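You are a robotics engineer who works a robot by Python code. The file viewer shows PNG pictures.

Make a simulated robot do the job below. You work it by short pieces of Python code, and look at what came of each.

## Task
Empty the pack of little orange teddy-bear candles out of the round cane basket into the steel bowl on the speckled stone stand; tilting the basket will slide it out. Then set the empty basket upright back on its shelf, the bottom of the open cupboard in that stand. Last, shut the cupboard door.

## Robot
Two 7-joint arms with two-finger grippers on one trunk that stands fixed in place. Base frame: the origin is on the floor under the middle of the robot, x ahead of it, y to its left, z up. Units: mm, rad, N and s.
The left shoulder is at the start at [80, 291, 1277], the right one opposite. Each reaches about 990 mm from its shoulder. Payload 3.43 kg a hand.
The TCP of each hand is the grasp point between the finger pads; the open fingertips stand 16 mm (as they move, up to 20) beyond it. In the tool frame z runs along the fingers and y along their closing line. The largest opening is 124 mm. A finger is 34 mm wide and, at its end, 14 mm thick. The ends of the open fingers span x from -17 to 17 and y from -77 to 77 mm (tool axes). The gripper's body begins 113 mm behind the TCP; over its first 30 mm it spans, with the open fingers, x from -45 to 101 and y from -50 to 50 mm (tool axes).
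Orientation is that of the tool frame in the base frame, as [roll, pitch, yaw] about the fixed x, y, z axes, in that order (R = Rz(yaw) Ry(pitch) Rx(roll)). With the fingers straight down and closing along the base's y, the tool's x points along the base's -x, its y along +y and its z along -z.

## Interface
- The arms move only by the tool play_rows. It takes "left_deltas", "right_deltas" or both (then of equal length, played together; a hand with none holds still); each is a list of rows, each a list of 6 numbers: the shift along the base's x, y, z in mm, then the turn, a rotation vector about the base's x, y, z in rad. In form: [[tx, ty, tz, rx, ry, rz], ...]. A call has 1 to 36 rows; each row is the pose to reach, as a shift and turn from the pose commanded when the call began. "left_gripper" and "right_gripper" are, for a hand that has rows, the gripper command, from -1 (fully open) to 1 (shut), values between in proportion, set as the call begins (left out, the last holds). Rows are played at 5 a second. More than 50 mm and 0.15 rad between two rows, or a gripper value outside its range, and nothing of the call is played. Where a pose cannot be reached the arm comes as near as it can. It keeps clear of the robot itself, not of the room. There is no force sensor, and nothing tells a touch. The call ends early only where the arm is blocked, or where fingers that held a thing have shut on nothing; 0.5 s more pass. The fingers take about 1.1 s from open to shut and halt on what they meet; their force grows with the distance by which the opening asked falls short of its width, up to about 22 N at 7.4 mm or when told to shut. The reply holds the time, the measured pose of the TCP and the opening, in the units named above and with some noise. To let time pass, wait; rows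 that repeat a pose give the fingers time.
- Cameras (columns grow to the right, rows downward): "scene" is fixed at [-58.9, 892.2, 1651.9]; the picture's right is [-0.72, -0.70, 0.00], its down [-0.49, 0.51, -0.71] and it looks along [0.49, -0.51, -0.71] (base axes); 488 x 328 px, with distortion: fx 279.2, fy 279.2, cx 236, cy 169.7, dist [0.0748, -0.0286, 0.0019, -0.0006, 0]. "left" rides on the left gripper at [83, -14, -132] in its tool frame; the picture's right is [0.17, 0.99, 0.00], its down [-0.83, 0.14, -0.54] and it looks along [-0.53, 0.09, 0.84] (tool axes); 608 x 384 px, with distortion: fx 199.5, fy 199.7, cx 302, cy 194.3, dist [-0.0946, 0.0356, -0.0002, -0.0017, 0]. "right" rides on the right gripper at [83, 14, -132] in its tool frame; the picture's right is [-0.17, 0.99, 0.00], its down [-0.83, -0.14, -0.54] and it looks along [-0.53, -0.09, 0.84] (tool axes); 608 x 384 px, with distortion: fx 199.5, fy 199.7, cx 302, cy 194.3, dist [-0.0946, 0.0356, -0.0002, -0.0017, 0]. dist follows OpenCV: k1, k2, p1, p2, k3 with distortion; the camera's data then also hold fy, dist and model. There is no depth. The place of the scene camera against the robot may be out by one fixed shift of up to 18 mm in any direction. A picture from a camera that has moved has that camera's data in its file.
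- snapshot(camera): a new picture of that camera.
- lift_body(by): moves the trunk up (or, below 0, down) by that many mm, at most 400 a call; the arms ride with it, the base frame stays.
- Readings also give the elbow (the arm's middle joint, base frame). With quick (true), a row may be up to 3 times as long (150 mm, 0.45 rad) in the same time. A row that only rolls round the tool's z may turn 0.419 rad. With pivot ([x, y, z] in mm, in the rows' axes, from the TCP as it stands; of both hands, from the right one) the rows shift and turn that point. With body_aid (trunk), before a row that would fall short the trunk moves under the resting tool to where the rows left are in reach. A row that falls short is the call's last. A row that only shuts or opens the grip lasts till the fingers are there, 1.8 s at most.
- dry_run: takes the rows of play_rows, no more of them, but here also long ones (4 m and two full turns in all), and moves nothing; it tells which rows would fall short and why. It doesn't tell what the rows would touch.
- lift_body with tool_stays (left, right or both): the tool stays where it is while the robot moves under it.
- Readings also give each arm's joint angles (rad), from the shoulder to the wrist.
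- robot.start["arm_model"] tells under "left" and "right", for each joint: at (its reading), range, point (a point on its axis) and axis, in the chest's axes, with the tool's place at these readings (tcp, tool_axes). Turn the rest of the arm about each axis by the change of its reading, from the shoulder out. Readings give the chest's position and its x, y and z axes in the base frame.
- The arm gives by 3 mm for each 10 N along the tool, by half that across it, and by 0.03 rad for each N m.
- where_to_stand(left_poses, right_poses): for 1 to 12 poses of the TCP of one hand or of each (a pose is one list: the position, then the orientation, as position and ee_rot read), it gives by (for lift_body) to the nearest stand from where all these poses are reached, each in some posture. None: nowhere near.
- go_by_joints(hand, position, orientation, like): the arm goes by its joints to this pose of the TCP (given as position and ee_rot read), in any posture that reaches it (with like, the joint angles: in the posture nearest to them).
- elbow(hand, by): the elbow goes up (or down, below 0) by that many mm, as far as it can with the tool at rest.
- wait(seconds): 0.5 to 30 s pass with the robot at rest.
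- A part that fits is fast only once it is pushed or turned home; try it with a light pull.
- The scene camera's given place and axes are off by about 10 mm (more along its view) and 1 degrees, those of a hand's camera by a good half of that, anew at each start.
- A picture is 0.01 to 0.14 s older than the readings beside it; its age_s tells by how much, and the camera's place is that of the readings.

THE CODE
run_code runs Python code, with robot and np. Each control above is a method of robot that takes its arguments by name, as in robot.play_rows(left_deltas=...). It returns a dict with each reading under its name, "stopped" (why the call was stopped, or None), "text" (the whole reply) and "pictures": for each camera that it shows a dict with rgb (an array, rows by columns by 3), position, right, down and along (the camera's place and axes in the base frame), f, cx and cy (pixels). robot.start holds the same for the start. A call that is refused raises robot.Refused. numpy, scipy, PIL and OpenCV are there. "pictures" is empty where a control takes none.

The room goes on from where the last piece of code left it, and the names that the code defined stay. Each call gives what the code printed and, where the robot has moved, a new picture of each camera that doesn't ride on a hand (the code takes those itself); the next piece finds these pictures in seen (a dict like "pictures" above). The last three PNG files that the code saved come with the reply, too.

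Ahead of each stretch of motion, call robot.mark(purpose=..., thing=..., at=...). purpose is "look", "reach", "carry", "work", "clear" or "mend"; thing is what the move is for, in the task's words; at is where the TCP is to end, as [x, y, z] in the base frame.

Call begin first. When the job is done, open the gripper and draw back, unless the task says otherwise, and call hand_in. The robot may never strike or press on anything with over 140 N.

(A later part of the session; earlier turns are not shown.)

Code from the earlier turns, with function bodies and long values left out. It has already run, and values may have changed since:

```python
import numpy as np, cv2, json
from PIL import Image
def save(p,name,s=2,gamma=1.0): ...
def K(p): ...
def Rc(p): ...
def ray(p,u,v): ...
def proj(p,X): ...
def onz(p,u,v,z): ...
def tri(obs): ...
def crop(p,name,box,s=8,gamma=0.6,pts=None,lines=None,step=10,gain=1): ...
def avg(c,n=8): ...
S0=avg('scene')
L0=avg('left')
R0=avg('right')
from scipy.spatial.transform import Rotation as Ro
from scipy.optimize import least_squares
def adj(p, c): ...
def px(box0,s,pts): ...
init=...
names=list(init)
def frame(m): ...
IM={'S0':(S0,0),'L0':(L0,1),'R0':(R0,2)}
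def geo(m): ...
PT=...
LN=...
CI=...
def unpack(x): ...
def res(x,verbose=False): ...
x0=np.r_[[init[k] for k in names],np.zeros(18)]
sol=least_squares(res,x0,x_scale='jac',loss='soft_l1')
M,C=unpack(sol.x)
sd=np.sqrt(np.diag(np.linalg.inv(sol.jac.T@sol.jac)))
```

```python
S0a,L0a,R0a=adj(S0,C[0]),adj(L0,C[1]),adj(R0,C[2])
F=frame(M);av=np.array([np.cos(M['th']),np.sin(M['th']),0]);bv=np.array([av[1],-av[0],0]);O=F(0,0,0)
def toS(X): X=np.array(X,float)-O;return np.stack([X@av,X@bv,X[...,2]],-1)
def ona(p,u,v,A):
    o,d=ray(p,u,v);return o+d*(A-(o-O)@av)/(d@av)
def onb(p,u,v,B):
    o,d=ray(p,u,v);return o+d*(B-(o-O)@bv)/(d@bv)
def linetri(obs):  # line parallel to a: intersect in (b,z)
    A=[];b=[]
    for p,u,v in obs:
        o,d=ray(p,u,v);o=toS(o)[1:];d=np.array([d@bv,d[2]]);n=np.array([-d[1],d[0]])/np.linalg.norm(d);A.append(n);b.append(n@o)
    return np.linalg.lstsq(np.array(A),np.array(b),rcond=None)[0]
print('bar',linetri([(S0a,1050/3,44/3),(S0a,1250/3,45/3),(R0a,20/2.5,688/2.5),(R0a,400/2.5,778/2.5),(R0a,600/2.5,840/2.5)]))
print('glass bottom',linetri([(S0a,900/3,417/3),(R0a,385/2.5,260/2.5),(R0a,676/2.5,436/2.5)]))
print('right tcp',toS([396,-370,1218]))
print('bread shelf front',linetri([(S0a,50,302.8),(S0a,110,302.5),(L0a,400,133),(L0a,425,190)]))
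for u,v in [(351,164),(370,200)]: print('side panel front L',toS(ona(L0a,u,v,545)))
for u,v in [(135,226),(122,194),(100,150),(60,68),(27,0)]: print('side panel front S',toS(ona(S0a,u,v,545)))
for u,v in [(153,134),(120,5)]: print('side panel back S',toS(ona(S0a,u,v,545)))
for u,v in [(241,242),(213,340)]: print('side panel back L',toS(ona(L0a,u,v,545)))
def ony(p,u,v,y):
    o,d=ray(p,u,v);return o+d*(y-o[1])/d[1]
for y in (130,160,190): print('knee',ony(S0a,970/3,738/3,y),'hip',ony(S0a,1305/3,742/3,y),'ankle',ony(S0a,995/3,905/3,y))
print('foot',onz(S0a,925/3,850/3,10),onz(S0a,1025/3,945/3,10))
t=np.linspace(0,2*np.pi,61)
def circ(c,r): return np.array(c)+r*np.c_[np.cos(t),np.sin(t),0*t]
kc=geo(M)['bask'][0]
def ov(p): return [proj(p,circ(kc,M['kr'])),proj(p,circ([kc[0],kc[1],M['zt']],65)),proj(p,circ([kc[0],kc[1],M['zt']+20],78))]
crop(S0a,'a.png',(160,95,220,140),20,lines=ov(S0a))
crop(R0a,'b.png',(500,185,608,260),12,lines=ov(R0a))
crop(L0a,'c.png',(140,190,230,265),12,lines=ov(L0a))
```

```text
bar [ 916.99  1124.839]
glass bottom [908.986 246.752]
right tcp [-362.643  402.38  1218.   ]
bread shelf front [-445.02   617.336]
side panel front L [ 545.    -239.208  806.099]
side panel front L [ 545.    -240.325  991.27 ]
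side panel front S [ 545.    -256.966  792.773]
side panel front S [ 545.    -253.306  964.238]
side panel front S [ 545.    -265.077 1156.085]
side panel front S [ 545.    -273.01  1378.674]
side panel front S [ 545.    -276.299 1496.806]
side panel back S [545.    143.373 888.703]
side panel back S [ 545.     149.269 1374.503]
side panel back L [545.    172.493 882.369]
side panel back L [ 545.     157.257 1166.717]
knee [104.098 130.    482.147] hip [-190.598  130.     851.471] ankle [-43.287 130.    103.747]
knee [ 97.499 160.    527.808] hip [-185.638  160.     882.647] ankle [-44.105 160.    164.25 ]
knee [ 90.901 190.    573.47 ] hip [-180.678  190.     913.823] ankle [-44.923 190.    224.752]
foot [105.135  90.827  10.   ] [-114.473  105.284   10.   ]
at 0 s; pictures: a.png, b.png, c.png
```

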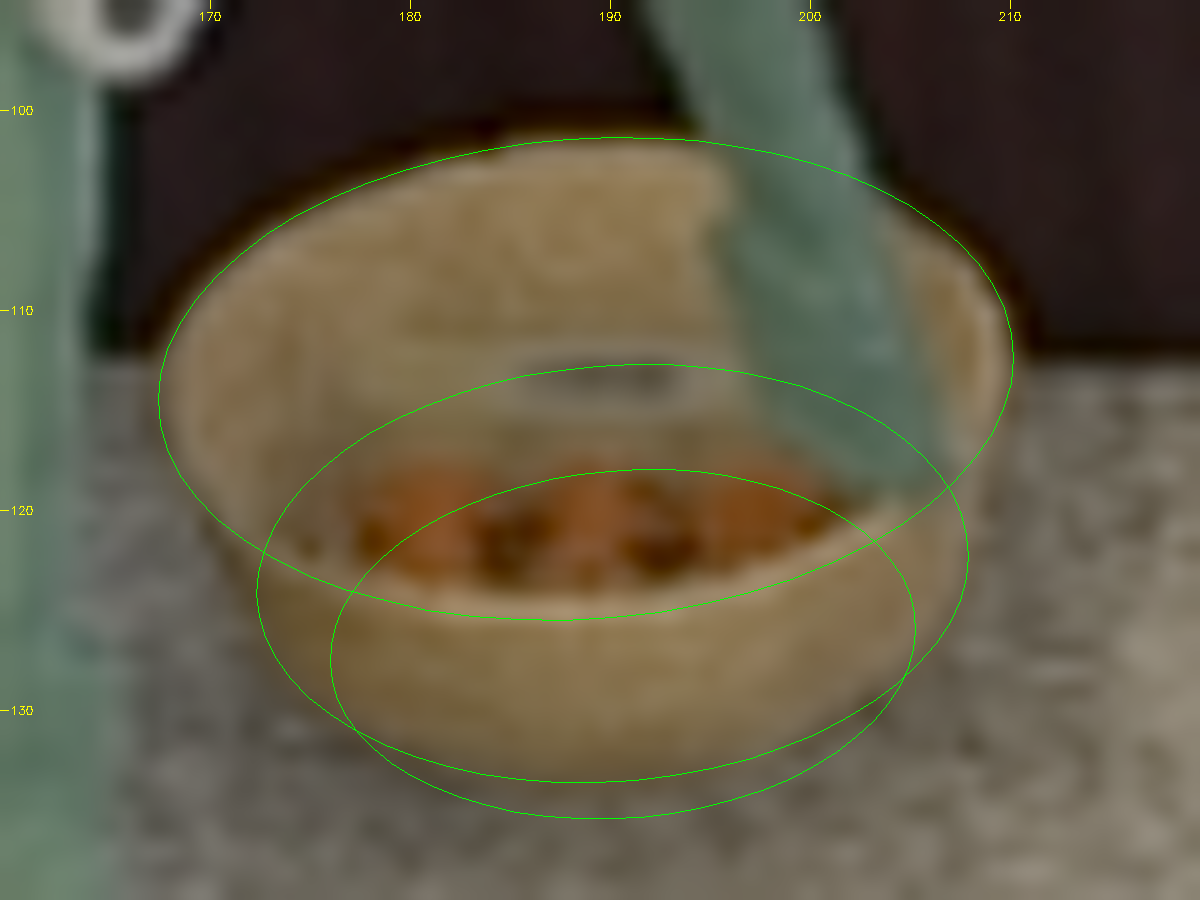

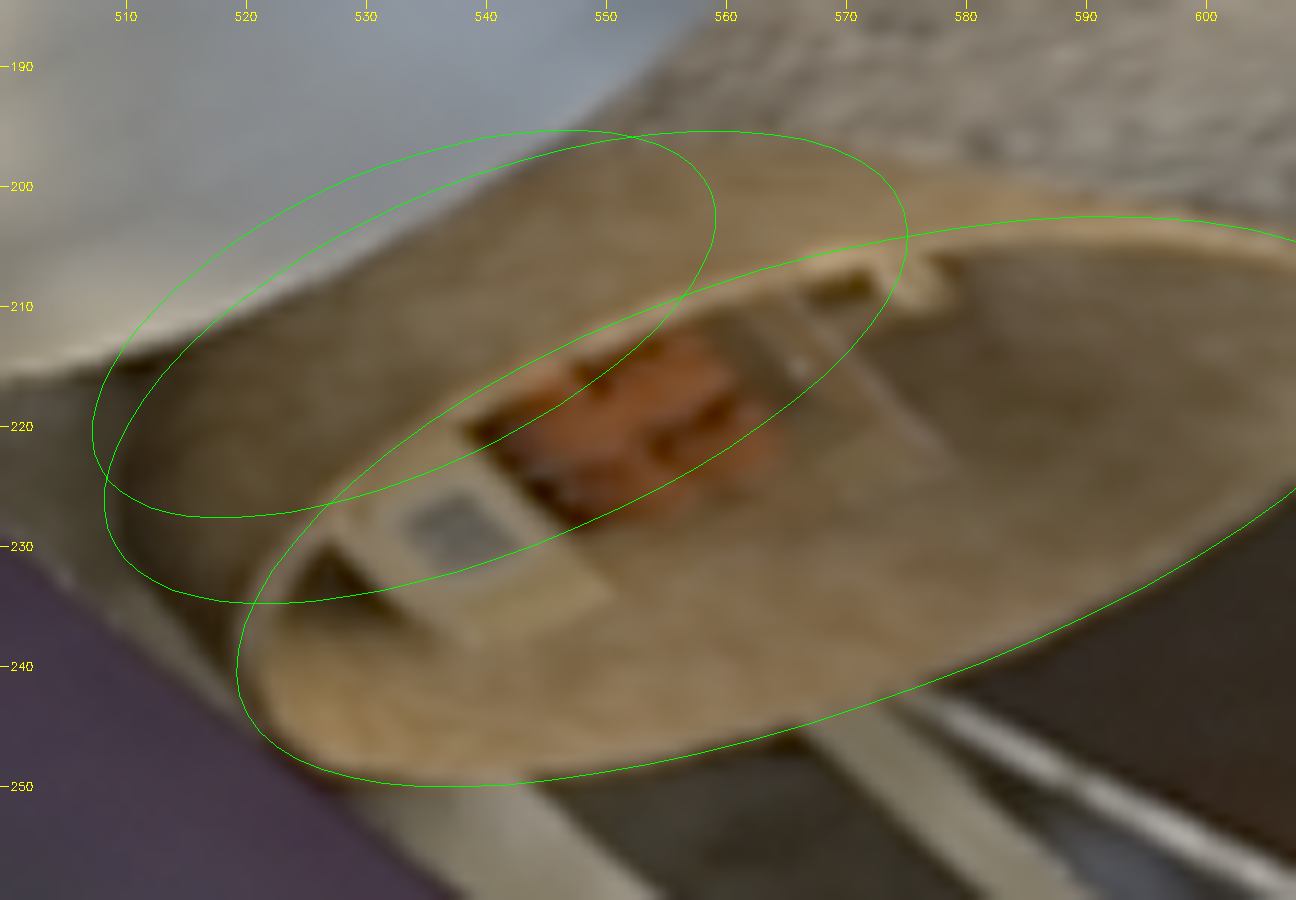

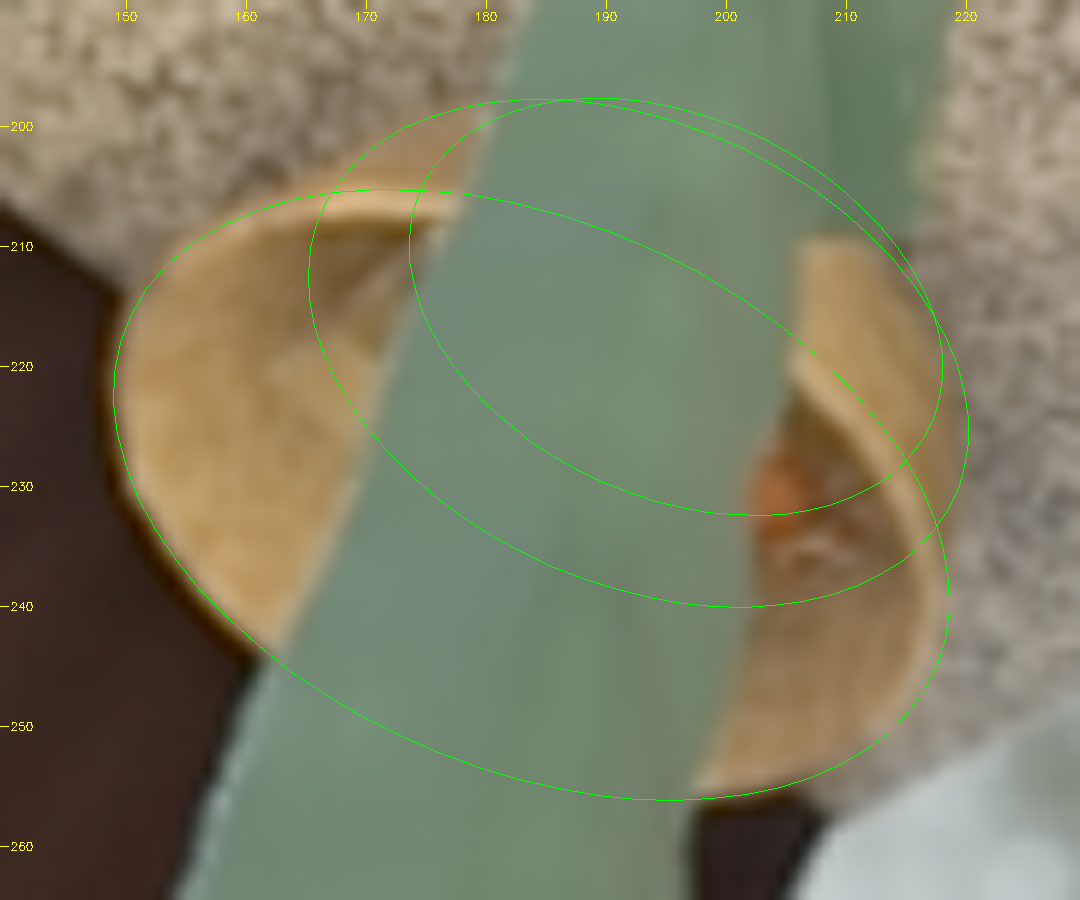

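```python
AM=robot.start['arm_model']['left']
q0=np.array(AM['at']);RG=np.array(AM['range']);JP=np.array(AM['point']);JA=np.array(AM['axis']);JA/=np.linalg.norm(JA,axis=1)[:,None]
def orth(R): U,_,V=np.linalg.svd(R);return U@V
def fk(q,ch):
    cp,cR=ch;R=np.eye(3);tt=np.zeros(3);pts=[]
    for i in range(7):
        pts.append(cp+cR@(R@JP[i]+tt))
        Ri=Ro.from_rotvec(JA[i]*(q[i]-q0[i])).as_matrix();tt=tt+R@(JP[i]-Ri@JP[i]);R=R@Ri
    return cp+cR@(R@np.array(AM['tcp'])+tt),cR@R@orth(np.array(AM['tool_axes']).T),np.array(pts)
def chest(r): return np.array(r['chest position']),orth(np.array(r['chest axes']).T)
st=robot.start;ch0=chest(st)
p,R,pts=fk(st['left_joint angles'],ch0);print(p,R,pts,sep='\n')
Z=np.array([0,0,1.])
def hd(deg): return np.array([np.cos(np.radians(deg)),np.sin(np.radians(deg)),0])
def rot(ax,deg): return Ro.from_rotvec(np.array(ax,float)/np.linalg.norm(ax)*np.radians(deg)).as_matrix()
def grasp(az,tau,lean=15,rg=82,h=50):
    # in basket frame (origin bottom centre); az: base azimuth of the grip point
    r=hd(az);tg=hd(az-90);l=np.radians(lean)
    n=r*np.cos(l)-Z*np.sin(l);dn=-(Z*np.cos(l)+r*np.sin(l))
    z=dn*np.cos(np.radians(tau))+tg*np.sin(np.radians(tau));y=n;x=np.cross(y,z)
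    return r*rg+Z*h,np.c_[x,y,z]
def pose6(p,R): return [float(v) for v in np.r_[p,Ro.from_matrix(R).as_euler('xyz')]]
kb0=np.array([kc[0],kc[1],M['zt']]);wc=geo(M)['bowl'][0]
for tau in (25,40):
    gp,gR=grasp(135,tau)
    print(tau,'grasp',robot.where_to_stand(left_poses=[pose6(kb0+gp,gR)])['text'])
    for yaw in (-45,-70,-90):
        Y=rot(Z,yaw);d=Y@hd(135+180);ps=[]
        for tl in (0,45,90,125):
            T=rot(np.cross(Z,d),tl)@Y;lip=wc-45*d+Z*(15+max(0,75*(1-tl/80)))
            ps.append(pose6(lip+T@(gp-(hd(315)*91+Z*72)),T@gR))
        print(tau,yaw,'pour',robot.where_to_stand(left_poses=ps)['text'])
    for yaw in (0,-30,-60):
        Y=rot(Z,yaw)
        print(tau,yaw,'place',robot.where_to_stand(left_poses=[pose6(F(270,180,110)+Y@gp,Y@gR)])['text'])
```

```text
[ 460.419  560.562 1198.926]
[[-1.    -0.     0.001]
 [-0.     1.     0.001]
 [-0.001  0.001 -1.   ]]
[[  80.786  217.104 1276.877]
 [  80.771  292.004 1276.877]
 [  98.393  379.862 1349.609]
 [ 171.018  578.949 1518.968]
 [ 440.123  515.001 1506.94 ]
 [ 460.24   560.423 1443.955]
 [ 460.319  560.454 1388.951]]
25 grasp by: 0.0
25 -45 pour by: None
25 -70 pour by: None
25 -90 pour by: None
25 0 place by: -400.0
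25 -30 place by: -400.0
25 -60 place by: -400.0
40 grasp by: 0.0
40 -45 pour by: None
40 -70 pour by: None
40 -90 pour by: 0.0
40 0 place by: -400.0
40 -30 place by: -400.0
40 -60 place by: -400.0
at 0 s; pictures: scene
```

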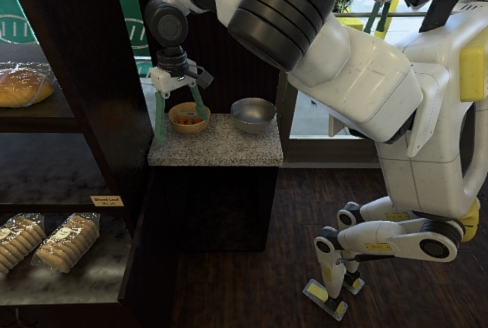

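```python
import time
TA=orth(np.array(AM['tool_axes']).T);TP=np.array(AM['tcp'])
def skew(a): return np.array([[0,-a[2],a[1]],[a[2],0,-a[0]],[-a[1],a[0],0]])
KS=[skew(a) for a in JA];KS2=[k@k for k in KS];I3=np.eye(3)
def fkj(q,ch):
    cp,cR=ch;R=cR.copy();tt=cp.copy();pts=np.zeros((7,3));ax=np.zeros((7,3))
    for i in range(7):
        pts[i]=R@JP[i]+tt;ax[i]=R@JA[i];d=q[i]-q0[i]
        Ri=I3+np.sin(d)*KS[i]+(1-np.cos(d))*KS2[i];tt=tt+R@(JP[i]-Ri@JP[i]);R=R@Ri
    p=R@TP+tt;return p,R@TA,pts,np.r_[np.cross(ax,p-pts).T/300,ax.T]
def logR(R): return cv2.Rodrigues(R)[0].ravel()
MID=RG.mean(1);HW=(RG[:,1]-RG[:,0])/2
def ik(p,R,q,ch,n=30,kn=0.05):
    q=np.array(q,float)
    for it in range(n):
        p1,R1,pts,J=fkj(q,ch);e=np.r_[(p-p1)/300,logR(R@R1.T)]
        Ji=J.T@np.linalg.inv(J@J.T+1e-3*np.eye(6));u=(q-MID)/HW
        dq=Ji@e+(kn*(np.eye(7)-Ji@J)@(-u**9*3/HW) if it<n-6 else 0)
        dq*=min(1,0.3/max(1e-9,np.abs(dq).max()));q=np.clip(q+dq,RG[:,0]+.02,RG[:,1]-.02)
    p1,R1,pts,J=fkj(q,ch)
    return q,np.linalg.norm(p-p1)+300*np.linalg.norm(logR(R@R1.T)),pts
def interp(A,B,n):
    w=logR(B[1]@A[1].T);return [(A[0]+(B[0]-A[0])*s,Ro.from_rotvec(w*s).as_matrix()@A[1]) for s in np.linspace(0,1,n+1)[1:]]
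def cur(r,h='left'): return np.array(r[h+'_position']),Ro.from_euler('xyz',r[h+'_ee_rot']).as_matrix()
t0=time.time()
for tau in (25,40,50):
    gp,gR=grasp(135,tau);G=(kb0+gp,gR);q=q0
    for P_ in interp(cur(st),G,5): q,e,pts=ik(*P_,q,ch0)
    qg=q;print('tau',tau,'grasp',q,round(e),toS(pts[3]).round(),toS(pts[5]).round())
    for yaw,pd in ((-45,-90),(-70,-115),(-90,-135),(-45,-135),(-70,-135),(-90,-110),(-90,-90),(-110,-135),(-70,-90)):
        Y=rot(Z,yaw);d=hd(pd);q=qg;A=G;out=[]
        for tl in (0,45,90,125):
            T=rot(np.cross(Z,d),tl)@Y;lip=wc-45*d+Z*(15+max(0,75*(1-tl/80)))
            B=(lip+T@(gp-(Y.T@d*91+Z*72)),T@gR)
            for P_ in interp(A,B,3): q,e,pts=ik(*P_,q,ch0,n=20)
            A=B;out.append(round(e))
        print('  ',yaw,pd,out,q,'elbow',pts[3].round(),'wrist',pts[5].round(),toS(pts[5]).round())
print(time.time()-t0)
```

```text
tau 25 grasp [-1.132  2.435  1.617  1.496 -1.26  -0.525  2.982] 84 [ 262. -229. 1259.] [ 290.   71. 1181.]
   -45 -90 [0, 159, 572, 917] [-0.712  2.546  0.926  1.737 -1.446  0.129  2.982] elbow [ 399.  487. 1375.] wrist [ 565.  328. 1185.] [ 249.   26. 1185.]
   -70 -115 [0, 84, 534, 796] [-0.598  2.546  1.04   2.348 -1.446 -0.168  2.982] elbow [ 386.  485. 1414.] wrist [ 415.  258. 1224.] [  94.  -29. 1224.]
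   -90 -135 [67, 42, 534, 922] [-0.817  2.546  0.83   2.493 -1.446 -0.471  2.982] elbow [ 407.  488. 1338.] wrist [ 339.  296. 1122.] [  66. -110. 1122.]
   -45 -135 [0, 39, 868, 437] [-1.132  2.546  0.867  2.161 -0.51  -1.987  1.733] elbow [ 411.  488. 1235.] wrist [ 376.  224. 1010.] [  42.  -33. 1010.]
   -70 -135 [0, 0, 655, 1237] [-1.132  2.546  0.089  2.493 -1.446 -0.935  2.982] elbow [ 398.  506. 1225.] wrist [ 179.  440. 1034.] [  55. -325. 1034.]
   -90 -110 [0, 146, 655, 1033] [-0.763  2.546  0.848  1.617 -1.446  0.258  2.982] elbow [ 404.  488. 1357.] wrist [ 580.  365. 1151.] [ 286.   11. 1151.]
   -90 -90 [0, 200, 681, 1107] [-0.842  2.546  0.462  1.318 -1.446  0.947  2.535] elbow [ 405.  496. 1322.] wrist [ 576.  514. 1079.] [ 388.  -97. 1079.]
   -110 -135 [240, 152, 656, 850] [-0.624  2.546  1.029  2.309 -1.446 -0.185  2.982] elbow [ 389.  485. 1405.] wrist [ 425.  260. 1214.] [ 102.  -24. 1214.]
   -70 -90 [0, 147, 670, 1128] [-0.832  2.546  0.541  1.366 -1.446  0.836  2.935] elbow [ 406.  494. 1327.] wrist [ 581.  485. 1087.] [ 372.  -73. 1087.]
tau 40 grasp [-1.132  2.502  1.686  1.595 -1.437 -0.919  2.982] 220 [ 257. -203. 1260.] [ 238.   88. 1202.]
   -45 -90 [0, 97, 512, 864] [-0.657  2.546  0.984  1.972 -1.446 -0.026  2.982] elbow [ 393.  486. 1394.] wrist [ 514.  287. 1208.] [ 184.   20. 1208.]
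   -70 -115 [0, 0, 502, 826] [-0.656  2.546  0.96   2.493 -1.446 -0.358  2.982] elbow [ 393.  486. 1394.] wrist [ 367.  274. 1187.] [  71.  -74. 1187.]
   -90 -135 [0, 0, 649, 1102] [-1.053  2.546  0.772  2.493 -1.446 -0.488  2.982] elbow [ 412.  490. 1259.] wrist [ 289.  306. 1060.] [  38. -153. 1060.]
   -45 -135 [0, 30, 176, 527] [-1.132  2.546  0.734  2.187 -0.664 -1.987  1.883] elbow [ 409.  490. 1232.] wrist [344. 262. 984.] [ 46. -83. 984.]
   -70 -135 [0, 0, 19, 336] [-1.132  2.546  1.002  2.267 -0.779 -1.987  1.287] elbow [ 413.  486. 1239.] wrist [ 358.  213. 1046.] [  21.  -38. 1046.]
   -90 -110 [0, 6, 554, 952] [-0.688  2.546  0.942  1.841 -1.446  0.039  2.982] elbow [ 397.  487. 1383.] wrist [ 543.  311. 1193.] [ 221.   23. 1193.]
   -90 -90 [0, 61, 559, 1019] [-0.787  2.546  0.702  1.381 -1.446  0.508  2.6  ] elbow [ 405.  491. 1345.] wrist [ 607.  443. 1132.] [ 360.  -25. 1132.]
   -110 -135 [84, 1, 499, 848] [-0.643  2.546  0.957  2.493 -1.446 -0.394  2.982] elbow [ 392.  486. 1397.] wrist [ 368.  274. 1190.] [  72.  -74. 1190.]
   -70 -90 [0, 44, 585, 1056] [-0.771  2.546  0.758  1.492 -1.446  0.434  2.982] elbow [ 404.  490. 1352.] wrist [ 596.  408. 1139.] [ 328.   -8. 1139.]
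tau 50 grasp [-1.132  2.546  2.535  2.493 -0.6   -1.987  1.697] 1058 [ 256. -199. 1282.] [ -16.  -72. 1454.]
   -45 -90 [411, 72, 173, 326] [-1.132  2.546  1.25   1.957 -0.118 -1.987  0.213] elbow [ 415.  483. 1246.] wrist [ 501.  160. 1123.] [  85.  101. 1123.]
   -70 -115 [705, 272, 89, 258] [-1.132  2.546  1.209  2.179 -0.388 -1.987  0.469] elbow [ 415.  483. 1244.] wrist [ 417.  159. 1107.] [  25.   42. 1107.]
   -90 -135 [926, 508, 16, 205] [-1.132  2.546  1.219  2.308 -0.858 -1.987  0.856] elbow [ 415.  483. 1245.] wrist [ 371.  185. 1099.] [  11.   -9. 1099.]
   -45 -135 [494, 886, 632, 437] [-1.132  2.546  0.967  2.015  1.446  0.19  -1.251] elbow [ 412.  486. 1238.] wrist [ 480.  212. 1145.] [ 107.   49. 1145.]
   -70 -135 [726, 439, 874, 557] [-1.132  2.546  1.047  2.295  1.446 -0.021 -2.022] elbow [ 413.  485. 1240.] wrist [ 410.  191. 1191.] [  43.   14. 1191.]
   -90 -110 [899, 459, 180, 257] [-1.132  2.546  1.35   1.999  0.015 -1.987 -0.234] elbow [ 416.  482. 1249.] wrist [ 498.  144. 1171.] [  72.  110. 1171.]
   -90 -90 [873, 540, 402, 412] [-1.132  2.546  1.498  1.644  0.16  -1.987 -0.651] elbow [ 416.  482. 1253.] wrist [ 620.  191. 1227.] [ 192.  163. 1227.]
   -110 -135 [1114, 641, 129, 228] [-1.132  2.546  1.309  2.254 -0.349 -1.987  0.117] elbow [ 415.  482. 1247.] wrist [ 401.  145. 1146.] [   4.   41. 1146.]
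   -70 -90 [646, 282, 268, 332] [-1.132  2.546  1.399  1.803  0.074 -1.987 -0.305] elbow [ 416.  482. 1250.] wrist [ 566.  165. 1186.] [ 136.  143. 1186.]
0.8573338985443115
at 0 s; pictures: none, as the robot has not moved
```

```python
rng=np.random.default_rng(0)
def marg(q): return float(np.min(np.minimum(q-RG[:,0],RG[:,1]-q)))
def allik(p,R,ch,N=40):
    S=[]
    for i in range(N):
        q,e,pts=ik(p,R,MID+HW*rng.uniform(-.85,.85,7),ch,n=60,kn=0.08)
        if e<2 and all(np.abs(q-s[0]).max()>0.6 for s in S): S.append((q,pts))
    return sorted(S,key=lambda s:-marg(s[0]))
FL=np.diag([-1.,-1,1])
def show(tag,p,R,ch,k=2):
    for fl in (0,1):
        S=allik(p,R@FL if fl else R,ch)
        if not S: print(tag,'flip',fl,'none')
        for q,pts in S[:k]: print(tag,'flip',fl,q.round(2),'m %.2f'%marg(q),'elb',pts[3].round(),'wr',pts[5].round())
chL=(ch0[0]+[0,0,-400],ch0[1])
for tau in (20,40):
    gp,gR=grasp(135,tau)
    show('tau%d grasp'%tau,kb0+gp,gR,ch0,3)
    for yaw,pd in ((-20,-65),(-45,-90),(-70,-115),(-90,-135),(-45,-135),(-20,-100)):
        Y=rot(Z,yaw);d=hd(pd);tl=120
        T=rot(np.cross(Z,d),tl)@Y;lip=wc-45*d+Z*15
        show('  pour %d %d'%(yaw,pd),lip+T@(gp-(Y.T@d*91+Z*72)),T@gR,ch0,1)
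    for yaw in (0,-45):
        Y=rot(Z,yaw);show('  place %d'%yaw,F(270,180,110)+Y@gp,Y@gR,chL,1)
```

```text
tau20 grasp flip 0 [ 1.1   0.1  -0.    1.58  0.13 -1.76  0.67] m 0.25 elb [324. 329. 979.] wr [ 632.  342. 1157.]
tau20 grasp flip 0 [ 1.17 -0.02  0.33  1.51 -0.86 -1.79  1.34] m 0.22 elb [344. 294. 994.] wr [ 632.  342. 1157.]
tau20 grasp flip 0 [ 1.18  0.2  -0.29  1.5   0.96 -1.8   0.11] m 0.21 elb [ 343.  358. 1001.] wr [ 632.  342. 1157.]
tau20 grasp flip 1 [ 2.12  0.7  -1.8   1.47 -1.12 -0.29 -0.  ] m 0.35 elb [ 396.  516. 1285.] wr [ 632.  342. 1157.]
tau20 grasp flip 1 [ 1.12  0.04  0.16  1.57 -0.35 -1.76 -2.15] m 0.25 elb [328. 311. 981.] wr [ 632.  342. 1157.]
tau20 grasp flip 1 [ 1.11  0.13 -0.09  1.57  0.39 -1.76 -2.65] m 0.25 elb [327. 338. 983.] wr [ 632.  342. 1157.]
  pour -20 -65 flip 0 none
  pour -20 -65 flip 1 none
  pour -45 -90 flip 0 none
  pour -45 -90 flip 1 none
  pour -70 -115 flip 0 none
  pour -70 -115 flip 1 none
  pour -90 -135 flip 0 [ 0.67 -0.32 -0.94  1.9   1.26  0.12 -2.35] m 0.09 elb [158. 148. 927.] wr [ 370.  -15. 1087.]
  pour -90 -135 flip 1 [ 0.66 -0.32 -0.94  1.9   1.25  0.12  0.79] m 0.08 elb [157. 147. 927.] wr [ 369.  -15. 1087.]
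  pour -45 -135 flip 0 [ 0.56  0.02 -0.93  1.99  1.05  0.3  -1.4 ] m 0.41 elb [121. 275. 893.] wr [ 352.   74. 1000.]
  pour -45 -135 flip 1 [ 0.42 -0.09 -0.75  2.01  0.79  0.36  1.67] m 0.31 elb [ 73. 234. 895.] wr [ 352.   74. 1000.]
  pour -20 -100 flip 0 none
  pour -20 -100 flip 1 none
  place 0 flip 0 [ 0.89  0.36 -0.74  1.07 -0.27 -0.83  1.78] m 0.76 elb [242. 406. 545.] wr [528. 275. 382.]
  place 0 flip 1 [ 1.35  0.46 -1.69  1.05 -0.44 -0.57 -0.42] m 0.86 elb [346. 435. 636.] wr [528. 275. 382.]
  place -45 flip 0 [ 1.46  0.36 -2.    0.58 -0.3   0.21  2.11] m 0.54 elb [376. 398. 652.] wr [604. 375. 382.]
  place -45 flip 1 [ 1.47  0.35 -2.04  0.58 -0.28  0.22 -0.99] m 0.53 elb [378. 398. 654.] wr [604. 375. 382.]
tau40 grasp flip 0 [ 1.06  0.39 -0.54  1.7   0.48 -1.57  0.87] m 0.43 elb [296. 423. 985.] wr [ 588.  282. 1116.]
tau40 grasp flip 0 [ 1.09  0.34 -0.24  1.66 -0.9  -1.58  1.94] m 0.43 elb [309. 412. 990.] wr [ 588.  282. 1116.]
tau40 grasp flip 0 [ 2.26  0.54 -2.17  1.64 -1.06 -0.6  -2.75] m 0.26 elb [ 422.  466. 1325.] wr [ 588.  282. 1116.]
tau40 grasp flip 1 [ 1.04  0.38 -0.39  1.72 -0.11 -1.57 -1.82] m 0.44 elb [290. 423. 980.] wr [ 588.  282. 1116.]
tau40 grasp flip 1 [ 1.08  0.39 -0.59  1.69  0.66 -1.57 -2.42] m 0.43 elb [301. 421. 987.] wr [ 588.  282. 1116.]
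tau40 grasp flip 1 [ 1.1   0.33 -0.23  1.64 -1.   -1.58 -1.11] m 0.43 elb [314. 411. 993.] wr [ 588.  282. 1116.]
  pour -20 -65 flip 0 none
  pour -20 -65 flip 1 none
  pour -45 -90 flip 0 none
  pour -45 -90 flip 1 none
  pour -70 -115 flip 0 [ 0.69 -0.34 -0.94  1.89  1.28  0.07 -2.45] m 0.06 elb [166. 139. 933.] wr [ 373.  -19. 1098.]
  pour -70 -115 flip 1 [ 0.69 -0.34 -0.94  1.9   1.28  0.07  0.69] m 0.06 elb [164. 139. 933.] wr [ 373.  -19. 1098.]
  pour -90 -135 flip 0 [ 0.62 -0.09 -0.92  2.18  1.03 -0.25 -2.36] m 0.31 elb [146. 231. 901.] wr [ 346.   66. 1098.]
  pour -90 -135 flip 1 [ 0.64 -0.08 -0.94  2.18  1.05 -0.26  0.79] m 0.32 elb [151. 234. 902.] wr [ 346.   67. 1098.]
  pour -45 -135 flip 0 [ 0.54  0.27 -0.84  2.02  0.76  0.36 -1.26] m 0.50 elb [118. 373. 901.] wr [367. 152. 969.]
  pour -45 -135 flip 1 [ 0.48  0.22 -0.74  2.02  0.64  0.38  1.85] m 0.49 elb [ 97. 353. 896.] wr [367. 152. 969.]
  pour -20 -100 flip 0 [ 0.52 -0.29 -0.81  1.76  1.01  0.6  -1.89] m 0.11 elb [109. 158. 916.] wr [ 376.  -10. 1000.]
  pour -20 -100 flip 1 [ 0.59 -0.24 -0.9   1.74  1.16  0.55  1.3 ] m 0.16 elb [133. 175. 913.] wr [ 376.  -10. 1000.]
  place 0 flip 0 [ 0.94  0.32 -1.21  1.01  0.35 -0.91  1.77] m 0.73 elb [251. 386. 543.] wr [484. 215. 341.]
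  place 0 flip 1 [ 1.21  0.38 -1.7   1.04 -0.04 -0.97 -0.65] m 0.78 elb [319. 404. 594.] wr [484. 215. 341.]
  place -45 flip 0 [ 1.1   0.49 -1.3   0.83 -0.06 -0.13  1.52] m 0.80 elb [288. 446. 590.] wr [530. 364. 341.]
  place -45 flip 1 [ 1.13  0.5  -1.39  0.83 -0.03 -0.13 -1.55] m 0.80 elb [294. 448. 595.] wr [530. 364. 341.]
at 0 s; pictures: none, as the robot has not moved
```

```python
def hand_spheres(w):
    S=[]
    for sg in (1,-1):
        for z,y in ((10,w/2+7),(-10,w/2+7),(-35,0.75*w/2+17),(-60,0.5*w/2+27),(-85,0.25*w/2+36)):
            for x in(-9,9): S.append([x,sg*y,z,9 if z>-20 else 12])
        S.append([0,sg*42,-105,26])
        for x in (-20,20): S.append([x,sg*38,-135,30])
    S+= [[85,-14,-140,30],[55,-10,-160,22],[0,0,-170,42],[0,0,-200,38],[0,0,-245,62]]
    return np.array(S,float)
def arm_spheres(pts):
    S=[np.r_[pts[3]+(pts[4]-pts[3])*s,72-17*s] for s in np.linspace(0,1,7)]
    S+=[np.r_[pts[2]+(pts[3]-pts[2])*s,75] for s in np.linspace(0,1,5)[:-1]]
    return np.array(S)
def tf(S,p,R): return np.c_[S[:,:3]@R.T+p,S[:,3]]
BOX={'slab':((0,0,839),(543,560,885)),'back':((5,305,885),(540,560,2200)),'side':((547,-275,0),(1500,165,2200)),'bread':((547,-450,0),(1500,165,625)),
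 'wallR':((6,29,0),(25,560,839)),'wallL':((517,29,0),(537,560,839)),'floor':((6,29,0),(537,560,110)),'door':((498,-520,107),(540,21,833))}
def dist(S,skip=()):
    X=toS(S[:,:3]);o={}
    for k,(lo,hi) in BOX.items():
        if k in skip: continue
        d=np.maximum(np.array(lo)-X,X-np.array(hi));o[k]=float((np.linalg.norm(np.maximum(d,0),axis=1)+np.minimum(d.max(1),0)-S[:,3]).min())
    if 'bowl' not in skip:
        rr=np.linalg.norm(S[:,:2]-wc[:2],axis=1);zz=S[:,2]-wc[2];ph=np.linspace(0,np.pi/2,30)
        pr=np.c_[99.5*np.cos(ph)**.8,-84*np.sin(ph)];pr=np.nan_to_num(pr)
        o['bowl']=float((np.sqrt((rr[:,None]-pr[:,0])**2+(zz[:,None]-pr[:,1])**2).min(1)-S[:,3]).min())
    return o
def drawS(p,S):
    L=[]
    for s in S:
        d=s[:3]-p['position'];d/=np.linalg.norm(d);e1=np.cross(d,Z);e1/=np.linalg.norm(e1);e2=np.cross(d,e1)
        L.append(proj(p,s[:3]+s[3]*(np.outer(np.cos(t),e1)+np.outer(np.sin(t),e2))))
    return L
p,R,pts,J=fkj(q0,ch0)
crop(S0a,'a.png',(110,0,400,170),5,lines=drawS(S0a,np.r_[tf(hand_spheres(124),*cur(st)),arm_spheres(pts)]),step=20)
crop(S0a,'b.png',(130,0,240,150),8,step=20)
```

```text
at 0 s; pictures: a.png, b.png
```

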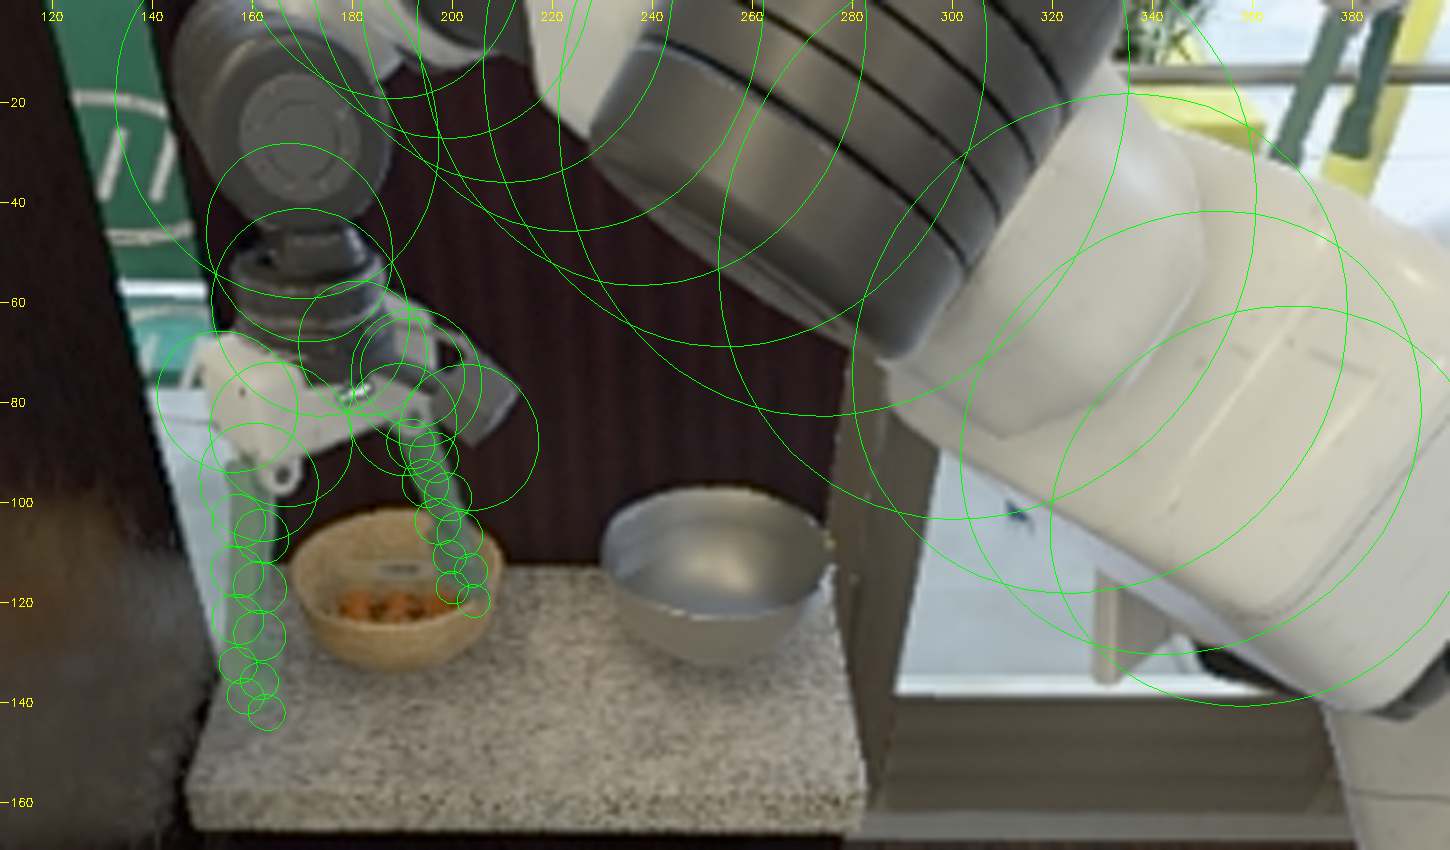

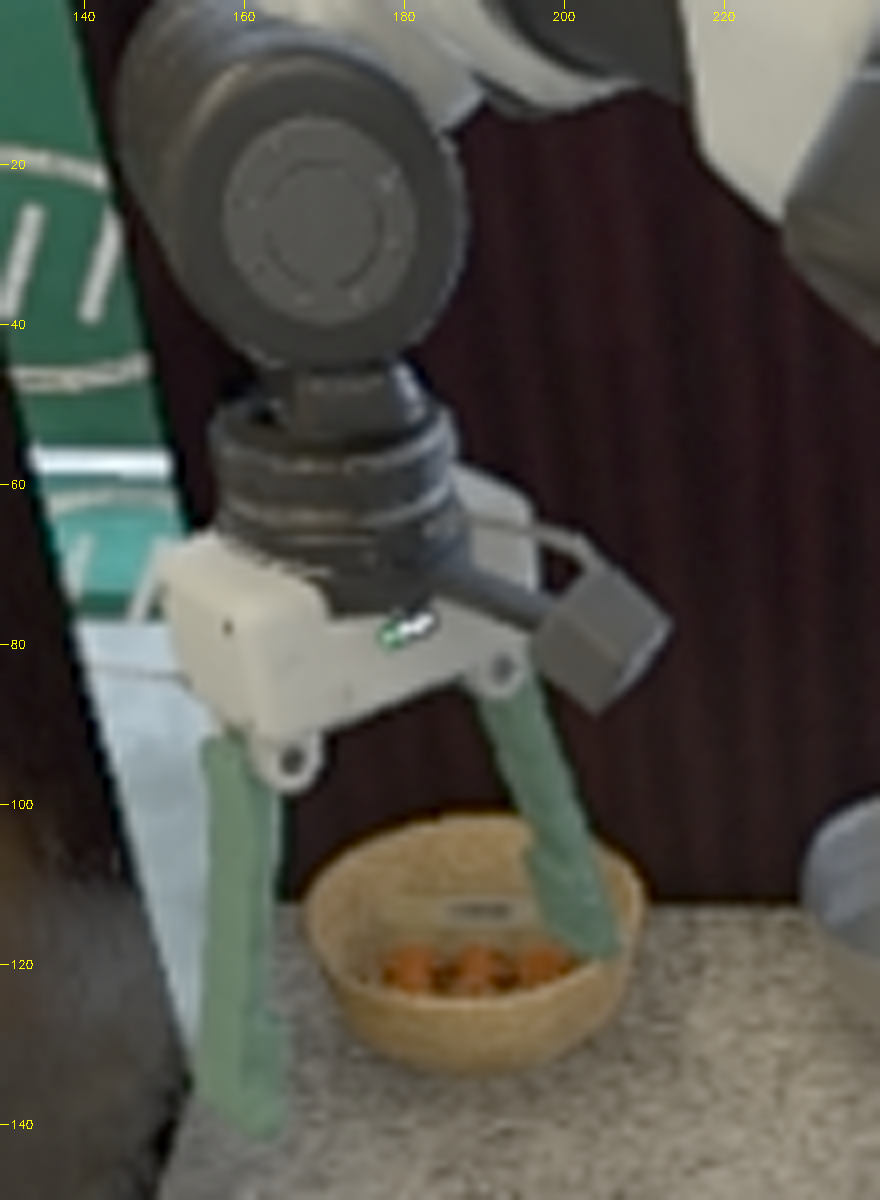

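```python
BH=72;BR=91
def basket_spheres():
    S=[]
    for r_,z_ in ((BR-3,BH-3),(84,55),(79,38),(73,20),(60,4),(30,3)):
        for a_ in np.arange(0,360,10): S.append(np.r_[hd(a_)*r_+Z*z_,3])
    return np.array(S)
BS=basket_spheres()
def sm(x): x=np.clip(x,0,1);return x*x*(3-2*x)
def pourpath(yaw,pd,tmax=125,off=45):
    d=hd(pd);Ps=[(kb0+Z*z,I3) for z in (0,40)]
    Y=rot(Z,yaw);key=[]
    for tl in np.linspace(25,tmax,7):
        T=rot(np.cross(Z,d),tl)@Y;lip=wc-(off+60*max(0,1-tl/70))*d+Z*(15+max(0,60*(1-tl/80)))
        key.append((lip-T@(Y.T@d*BR+Z*BH),T))
    return Ps+interp(Ps[-1],key[0],4)+key[1:]
def evalpath(TPs,q,ch,w=6,skip=()):
    Q=[];E=[];D={}
    for p,R in TPs:
        q,e,pts=ik(p,R,q,ch,n=20,kn=0.03);Q.append(q);E.append(e)
        for k,v in dist(np.r_[tf(hand_spheres(w)[[i for i in range(len(hand_spheres(w))) if hand_spheres(w)[i,2]<-50]],p,R),arm_spheres(pts)],skip).items(): D[k]=min(D.get(k,1e9),v)
    Q=np.array(Q);return Q,max(E),D
out=[]
for az in (135,225):
  for tau in ((0,20,30,40) if az==135 else (0,-20,-40)):
    for fl in (0,1):
        gp,gR=grasp(az,tau);gR=gR@FL if fl else gR
        S=[s for s in allik(kb0+gp,gR,ch0,25) if s[0][1]<1.5][:3]
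        for si,(qg,_) in enumerate(S):
            for yaw in ((-30,-45,-60,-75,-90) if az==135 else (-60,-90,-120)):
                for pd in (-110,-135):
                    Q,e,D=evalpath([(p+R@gp,R@gR) for p,R in pourpath(yaw,pd)],qg,ch0)
                    if e<3: out.append((min(marg(q) for q in Q),np.abs(np.diff(Q,axis=0)).sum(),az,tau,fl,yaw,pd,min(D,key=D.get),min(D.values()),Q[0].round(2),Q[-1].round(2)))
out.sort(key=lambda o:-o[0])
for o in out[:40]: print('m %.2f trav %.1f az %d tau %d fl %d yaw %d pd %d %s %.0f'%o[:9],o[9],o[10])
```

```text
at 0 s; pictures: none, as the robot has not moved
```

```python
for tau,fl,yaw,pd in ((40,0,-60,-135),(40,1,-60,-135),(30,0,-45,-135)):
    gp,gR=grasp(135,tau);gR=gR@FL if fl else gR
    q=np.array([1.06,.39,-.54,1.7,.0,-1.57,1.2-np.pi*fl])
    print(tau,fl,yaw,pd)
    for p,R in pourpath(yaw,pd):
        q,e,pts=ik(p+R@gp,R@gR,q,ch0,n=20,kn=0.03);print(q.round(2),round(e),(p+R@gp).round(),(R@gR)[:,2].round(2),'elb',pts[3].round(),'wr',pts[5].round())
```

```text
40 0 -60 -135
[ 1.04  0.38 -0.43  1.72  0.03 -1.57  1.21] 0 [733. 359. 935.] [ 0.59  0.31 -0.74] elb [290. 424. 981.] wr [ 588.  282. 1116.]
[ 1.08  0.36 -0.38  1.76  0.01 -1.66  1.17] 0 [733. 359. 975.] [ 0.59  0.31 -0.74] elb [304. 417. 988.] wr [ 588.  282. 1156.]
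[ 1.02  0.3  -0.23  1.85 -0.11 -1.58  0.9 ] 0 [735. 350. 999.] [ 0.69  0.23 -0.69] elb [290. 399. 970.] wr [ 567.  295. 1168.]
[ 0.99  0.14 -0.01  1.9  -0.28 -1.53  0.57] 0 [ 738.  338. 1024.] [ 0.75  0.12 -0.65] elb [287. 346. 955.] wr [ 554.  309. 1184.]
[ 1.04 -0.1   0.27  1.92 -0.48 -1.54  0.18] 0 [ 741.  320. 1050.] [ 0.78 -0.01 -0.62] elb [303. 262. 962.] wr [ 549.  323. 1203.]
[ 1.18 -0.34  0.55  1.91 -0.63 -1.63 -0.25] 0 [ 742.  298. 1076.] [ 0.78 -0.15 -0.61] elb [ 333.  181. 1006.] wr [ 551.  334. 1225.]
[ 0.97 -0.06  0.15  2.09 -0.63 -1.44  0.03] 0 [ 718.  273. 1106.] [ 0.89 -0.04 -0.45] elb [284. 272. 949.] wr [ 500.  282. 1217.]
[ 1.58  0.86 -1.29  2.24  0.12 -1.39  0.65] 0 [ 685.  241. 1129.] [ 0.96  0.04 -0.26] elb [ 326.  564. 1155.] wr [ 449.  231. 1193.]
[ 2.4   0.55 -2.31  2.3  -0.13 -1.7   1.48] 0 [ 649.  205. 1141.] [ 1.    0.07 -0.05] elb [ 410.  472. 1366.] wr [ 405.  188. 1152.]
[ 2.34  0.35 -2.35  2.29 -0.32 -1.99  1.56] 22 [ 617.  172. 1149.] [0.98 0.06 0.17] elb [ 443.  404. 1352.] wr [ 376.  158. 1107.]
[ 2.25  0.16 -2.45  2.26 -0.36 -1.99  1.5 ] 196 [ 583.  139. 1147.] [ 0.93 -0.    0.37] elb [ 462.  334. 1321.] wr [ 341.  140. 1053.]
[ 2.12 -0.01 -2.55  2.21 -0.4  -1.99  1.4 ] 362 [ 552.  107. 1132.] [ 0.83 -0.1   0.55] elb [ 466.  269. 1270.] wr [295. 130. 996.]
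40 1 -60 -135
[ 1.04  0.38 -0.43  1.72  0.03 -1.57 -1.93] 0 [733. 359. 935.] [ 0.59  0.31 -0.74] elb [290. 424. 981.] wr [ 588.  282. 1116.]
[ 1.08  0.36 -0.38  1.76  0.01 -1.66 -1.97] 0 [733. 359. 975.] [ 0.59  0.31 -0.74] elb [304. 417. 987.] wr [ 588.  282. 1156.]
[ 1.02  0.3  -0.23  1.85 -0.13 -1.58 -2.23] 0 [735. 350. 999.] [ 0.69  0.23 -0.69] elb [290. 398. 970.] wr [ 567.  295. 1168.]
[ 0.99  0.14  0.    1.9  -0.34 -1.53 -2.53] 0 [ 738.  338. 1024.] [ 0.75  0.12 -0.65] elb [287. 345. 955.] wr [ 554.  309. 1184.]
[ 1.05 -0.11  0.31  1.91 -0.67 -1.54 -2.83] 0 [ 741.  320. 1050.] [ 0.78 -0.01 -0.62] elb [308. 260. 966.] wr [ 549.  323. 1203.]
[ 1.32 -0.38  0.81  1.85 -1.27 -1.68 -2.98] 16 [ 742.  298. 1076.] [ 0.78 -0.15 -0.61] elb [ 364.  170. 1044.] wr [ 550.  340. 1225.]
[ 1.06 -0.04  0.24  2.05 -1.25 -1.44 -2.57] 0 [ 718.  273. 1106.] [ 0.89 -0.04 -0.45] elb [312. 284. 968.] wr [ 500.  282. 1217.]
[ 1.58  0.86 -1.2   2.23 -0.28 -1.39 -2.16] 0 [ 685.  241. 1129.] [ 0.96  0.04 -0.26] elb [ 329.  563. 1158.] wr [ 449.  231. 1193.]
[ 2.23  0.64 -2.05  2.29 -0.44 -1.71 -1.58] 0 [ 649.  205. 1141.] [ 1.    0.07 -0.05] elb [ 405.  498. 1315.] wr [ 405.  188. 1152.]
[ 2.21  0.45 -2.16  2.28 -0.56 -1.99 -1.54] 27 [ 617.  172. 1149.] [0.98 0.06 0.17] elb [ 438.  434. 1308.] wr [ 376.  159. 1107.]
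[ 2.19  0.23 -2.35  2.26 -0.51 -1.99 -1.62] 201 [ 583.  139. 1147.] [ 0.93 -0.    0.37] elb [ 461.  358. 1297.] wr [ 340.  140. 1053.]
[ 2.1   0.02 -2.55  2.22 -0.45 -1.99 -1.73] 376 [ 552.  107. 1132.] [ 0.83 -0.1   0.55] elb [ 466.  283. 1260.] wr [292. 142. 991.]
30 0 -45 -135
[ 1.03  0.19 -0.13  1.67 -0.05 -1.65  0.99] 0 [733. 359. 935.] [ 0.51  0.2  -0.84] elb [300. 362. 967.] wr [ 608.  311. 1140.]
[ 1.09  0.18 -0.11  1.7  -0.06 -1.74  0.97] 0 [733. 359. 975.] [ 0.51  0.2  -0.84] elb [317. 358. 979.] wr [ 608.  311. 1180.]
[ 1.07  0.16 -0.08  1.79 -0.14 -1.72  0.8 ] 0 [730. 348. 998.] [ 0.58  0.17 -0.79] elb [311. 350. 973.] wr [ 588.  305. 1192.]
[ 1.05  0.11 -0.02  1.86 -0.22 -1.7   0.62] 0 [ 728.  335. 1022.] [ 0.65  0.13 -0.75] elb [308. 334. 967.] wr [ 569.  302. 1206.]
[ 1.05  0.03  0.06  1.92 -0.3  -1.69  0.39] 0 [ 725.  319. 1046.] [ 0.7   0.08 -0.71] elb [309. 306. 965.] wr [ 554.  300. 1220.]
[ 1.07 -0.08  0.15  1.97 -0.36 -1.7   0.13] 0 [ 722.  301. 1070.] [ 0.74  0.01 -0.68] elb [313. 268. 969.] wr [ 541.  298. 1236.]
[ 1.02  0.3  -0.26  2.13 -0.41 -1.59  0.56] 0 [ 699.  278. 1098.] [ 0.86  0.13 -0.5 ] elb [291. 398. 971.] wr [ 489.  245. 1219.]
[ 1.42  0.69 -0.98  2.23 -0.58 -1.67  1.29] 0 [ 668.  248. 1118.] [ 0.94  0.21 -0.27] elb [ 341.  517. 1102.] wr [ 439.  195. 1185.]
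[ 1.67  0.62 -1.39  2.25 -0.85 -1.97  1.68] 0 [ 635.  214. 1128.] [ 0.97  0.24 -0.03] elb [ 388.  489. 1151.] wr [ 398.  154. 1135.]
[ 1.87  0.48 -1.83  2.23 -0.76 -1.99  1.74] 159 [ 605.  185. 1136.] [0.95 0.23 0.22] elb [ 428.  441. 1196.] wr [ 362.  128. 1081.]
[ 1.93  0.27 -2.18  2.22 -0.62 -1.99  1.7 ] 346 [ 574.  154. 1135.] [0.88 0.16 0.45] elb [ 452.  370. 1207.] wr [ 310.  116. 1021.]
[ 1.89  0.06 -2.48  2.2  -0.48 -1.99  1.61] 542 [ 545.  124. 1121.] [0.77 0.04 0.64] elb [ 455.  295. 1182.] wr [243. 132. 957.]
at 0 s; pictures: none, as the robot has not moved
```

```python
def pourpath(yaw,pd,tmax=125,off=45,n=16,pw=1.0):
    d=hd(pd);Ps=[(kb0+Z*z,I3) for z in (0,40)]
    lip0=kb0+d*BR+Z*(BH+40)
    for s in np.linspace(0,1,n+1)[1:]:
        tl=tmax*s;Y=rot(Z,yaw*s**pw);T=rot(np.cross(Z,d),tl)@Y
        u=min(1,tl/70);lip=lip0*(1-u)+u*(wc-off*d);lip[2]=wc[2]+15+max(0,70*(1-tl/85))
        Ps.append((lip-T@(Y.T@d*BR+Z*BH),T))
    return Ps
out=[]
for dz,ch in ((0,ch0),(120,(ch0[0]+[-40,0,120],rot([0,1,0],12)))):
 for az in (135,120):
  for tau in (30,40,50):
    fl=0
    gp,gR=grasp(az,tau)
    qg,e,_=ik(kb0+gp,gR,[1.06,.39,-.54,1.7,.0,-1.3,1.2],ch)
    for yaw in (-30,-45,-60,-75):
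        for pd in (-120,-135):
            Q,e,D=evalpath([(p+R@gp,R@gR) for p,R in pourpath(yaw,pd)],qg,ch)
            if e<3: out.append((min(marg(q) for q in Q),np.abs(np.diff(Q,axis=0)).sum(),Q[:,5].min(),az,tau,dz,yaw,pd,min(D,key=D.get),min(D.values()),Q[0].round(2),Q[-1].round(2)))
for o in out: print('m %.2f trav %.1f j6 %.2f az %d tau %d dz %d yaw %d pd %d %s %.0f'%o[:10],o[10],o[11])
```

```text
m 0.11 trav 12.1 j6 -1.41 az 120 tau 50 dz 0 yaw -75 pd -135 slab 48 [ 0.96  0.47 -0.4   1.75 -0.07 -1.3   1.16] [ 0.8   0.18 -1.13  2.24  1.14 -0.38 -2.23]
m 0.05 trav 11.1 j6 -1.23 az 120 tau 40 dz 120 yaw -45 pd -135 bowl 39 [ 0.7   0.34 -0.31  1.34 -0.2  -1.06  1.12] [ 0.43  0.28 -1.13  1.63  1.12  0.35 -1.21]
m 0.09 trav 10.6 j6 -1.22 az 120 tau 40 dz 120 yaw -60 pd -135 bowl 61 [ 0.7   0.34 -0.31  1.34 -0.2  -1.06  1.12] [ 0.45  0.23 -1.17  1.73  1.15  0.12 -1.54]
m 0.12 trav 10.7 j6 -1.21 az 120 tau 40 dz 120 yaw -75 pd -135 bowl 68 [ 0.7   0.34 -0.31  1.34 -0.2  -1.06  1.12] [ 0.45  0.11 -1.13  1.76  1.19 -0.05 -1.88]
m 0.07 trav 9.7 j6 -1.15 az 120 tau 50 dz 120 yaw -30 pd -135 slab 2 [ 0.74  0.48 -0.68  1.38  0.08 -0.97  1.27] [ 0.47  0.34 -1.12  1.42  1.1   0.69 -0.8 ]
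m 0.11 trav 9.0 j6 -1.13 az 120 tau 50 dz 120 yaw -45 pd -135 bowl 39 [ 0.74  0.48 -0.68  1.38  0.08 -0.97  1.27] [ 0.53  0.42 -1.27  1.65  1.1   0.33 -1.13]
m 0.03 trav 11.8 j6 -1.19 az 120 tau 50 dz 120 yaw -60 pd -120 slab 48 [ 0.74  0.48 -0.68  1.38  0.08 -0.97  1.27] [ 0.4  -0.02 -1.02  1.72  1.16 -0.02 -2.02]
m 0.17 trav 8.5 j6 -1.12 az 120 tau 50 dz 120 yaw -60 pd -135 slab 48 [ 0.74  0.48 -0.68  1.38  0.08 -0.97  1.27] [ 0.58  0.41 -1.34  1.8   1.14  0.02 -1.44]
m 0.05 trav 12.1 j6 -1.14 az 120 tau 50 dz 120 yaw -75 pd -120 slab 48 [ 0.74  0.48 -0.68  1.38  0.08 -0.97  1.27] [ 0.42 -0.2  -0.94  1.65  1.24 -0.11 -2.31]
m 0.25 trav 8.5 j6 -1.10 az 120 tau 50 dz 120 yaw -75 pd -135 slab 48 [ 0.74  0.48 -0.68  1.38  0.08 -0.97  1.27] [ 0.59  0.3  -1.31  1.86  1.2  -0.23 -1.77]
at 0 s; pictures: none, as the robot has not moved
```

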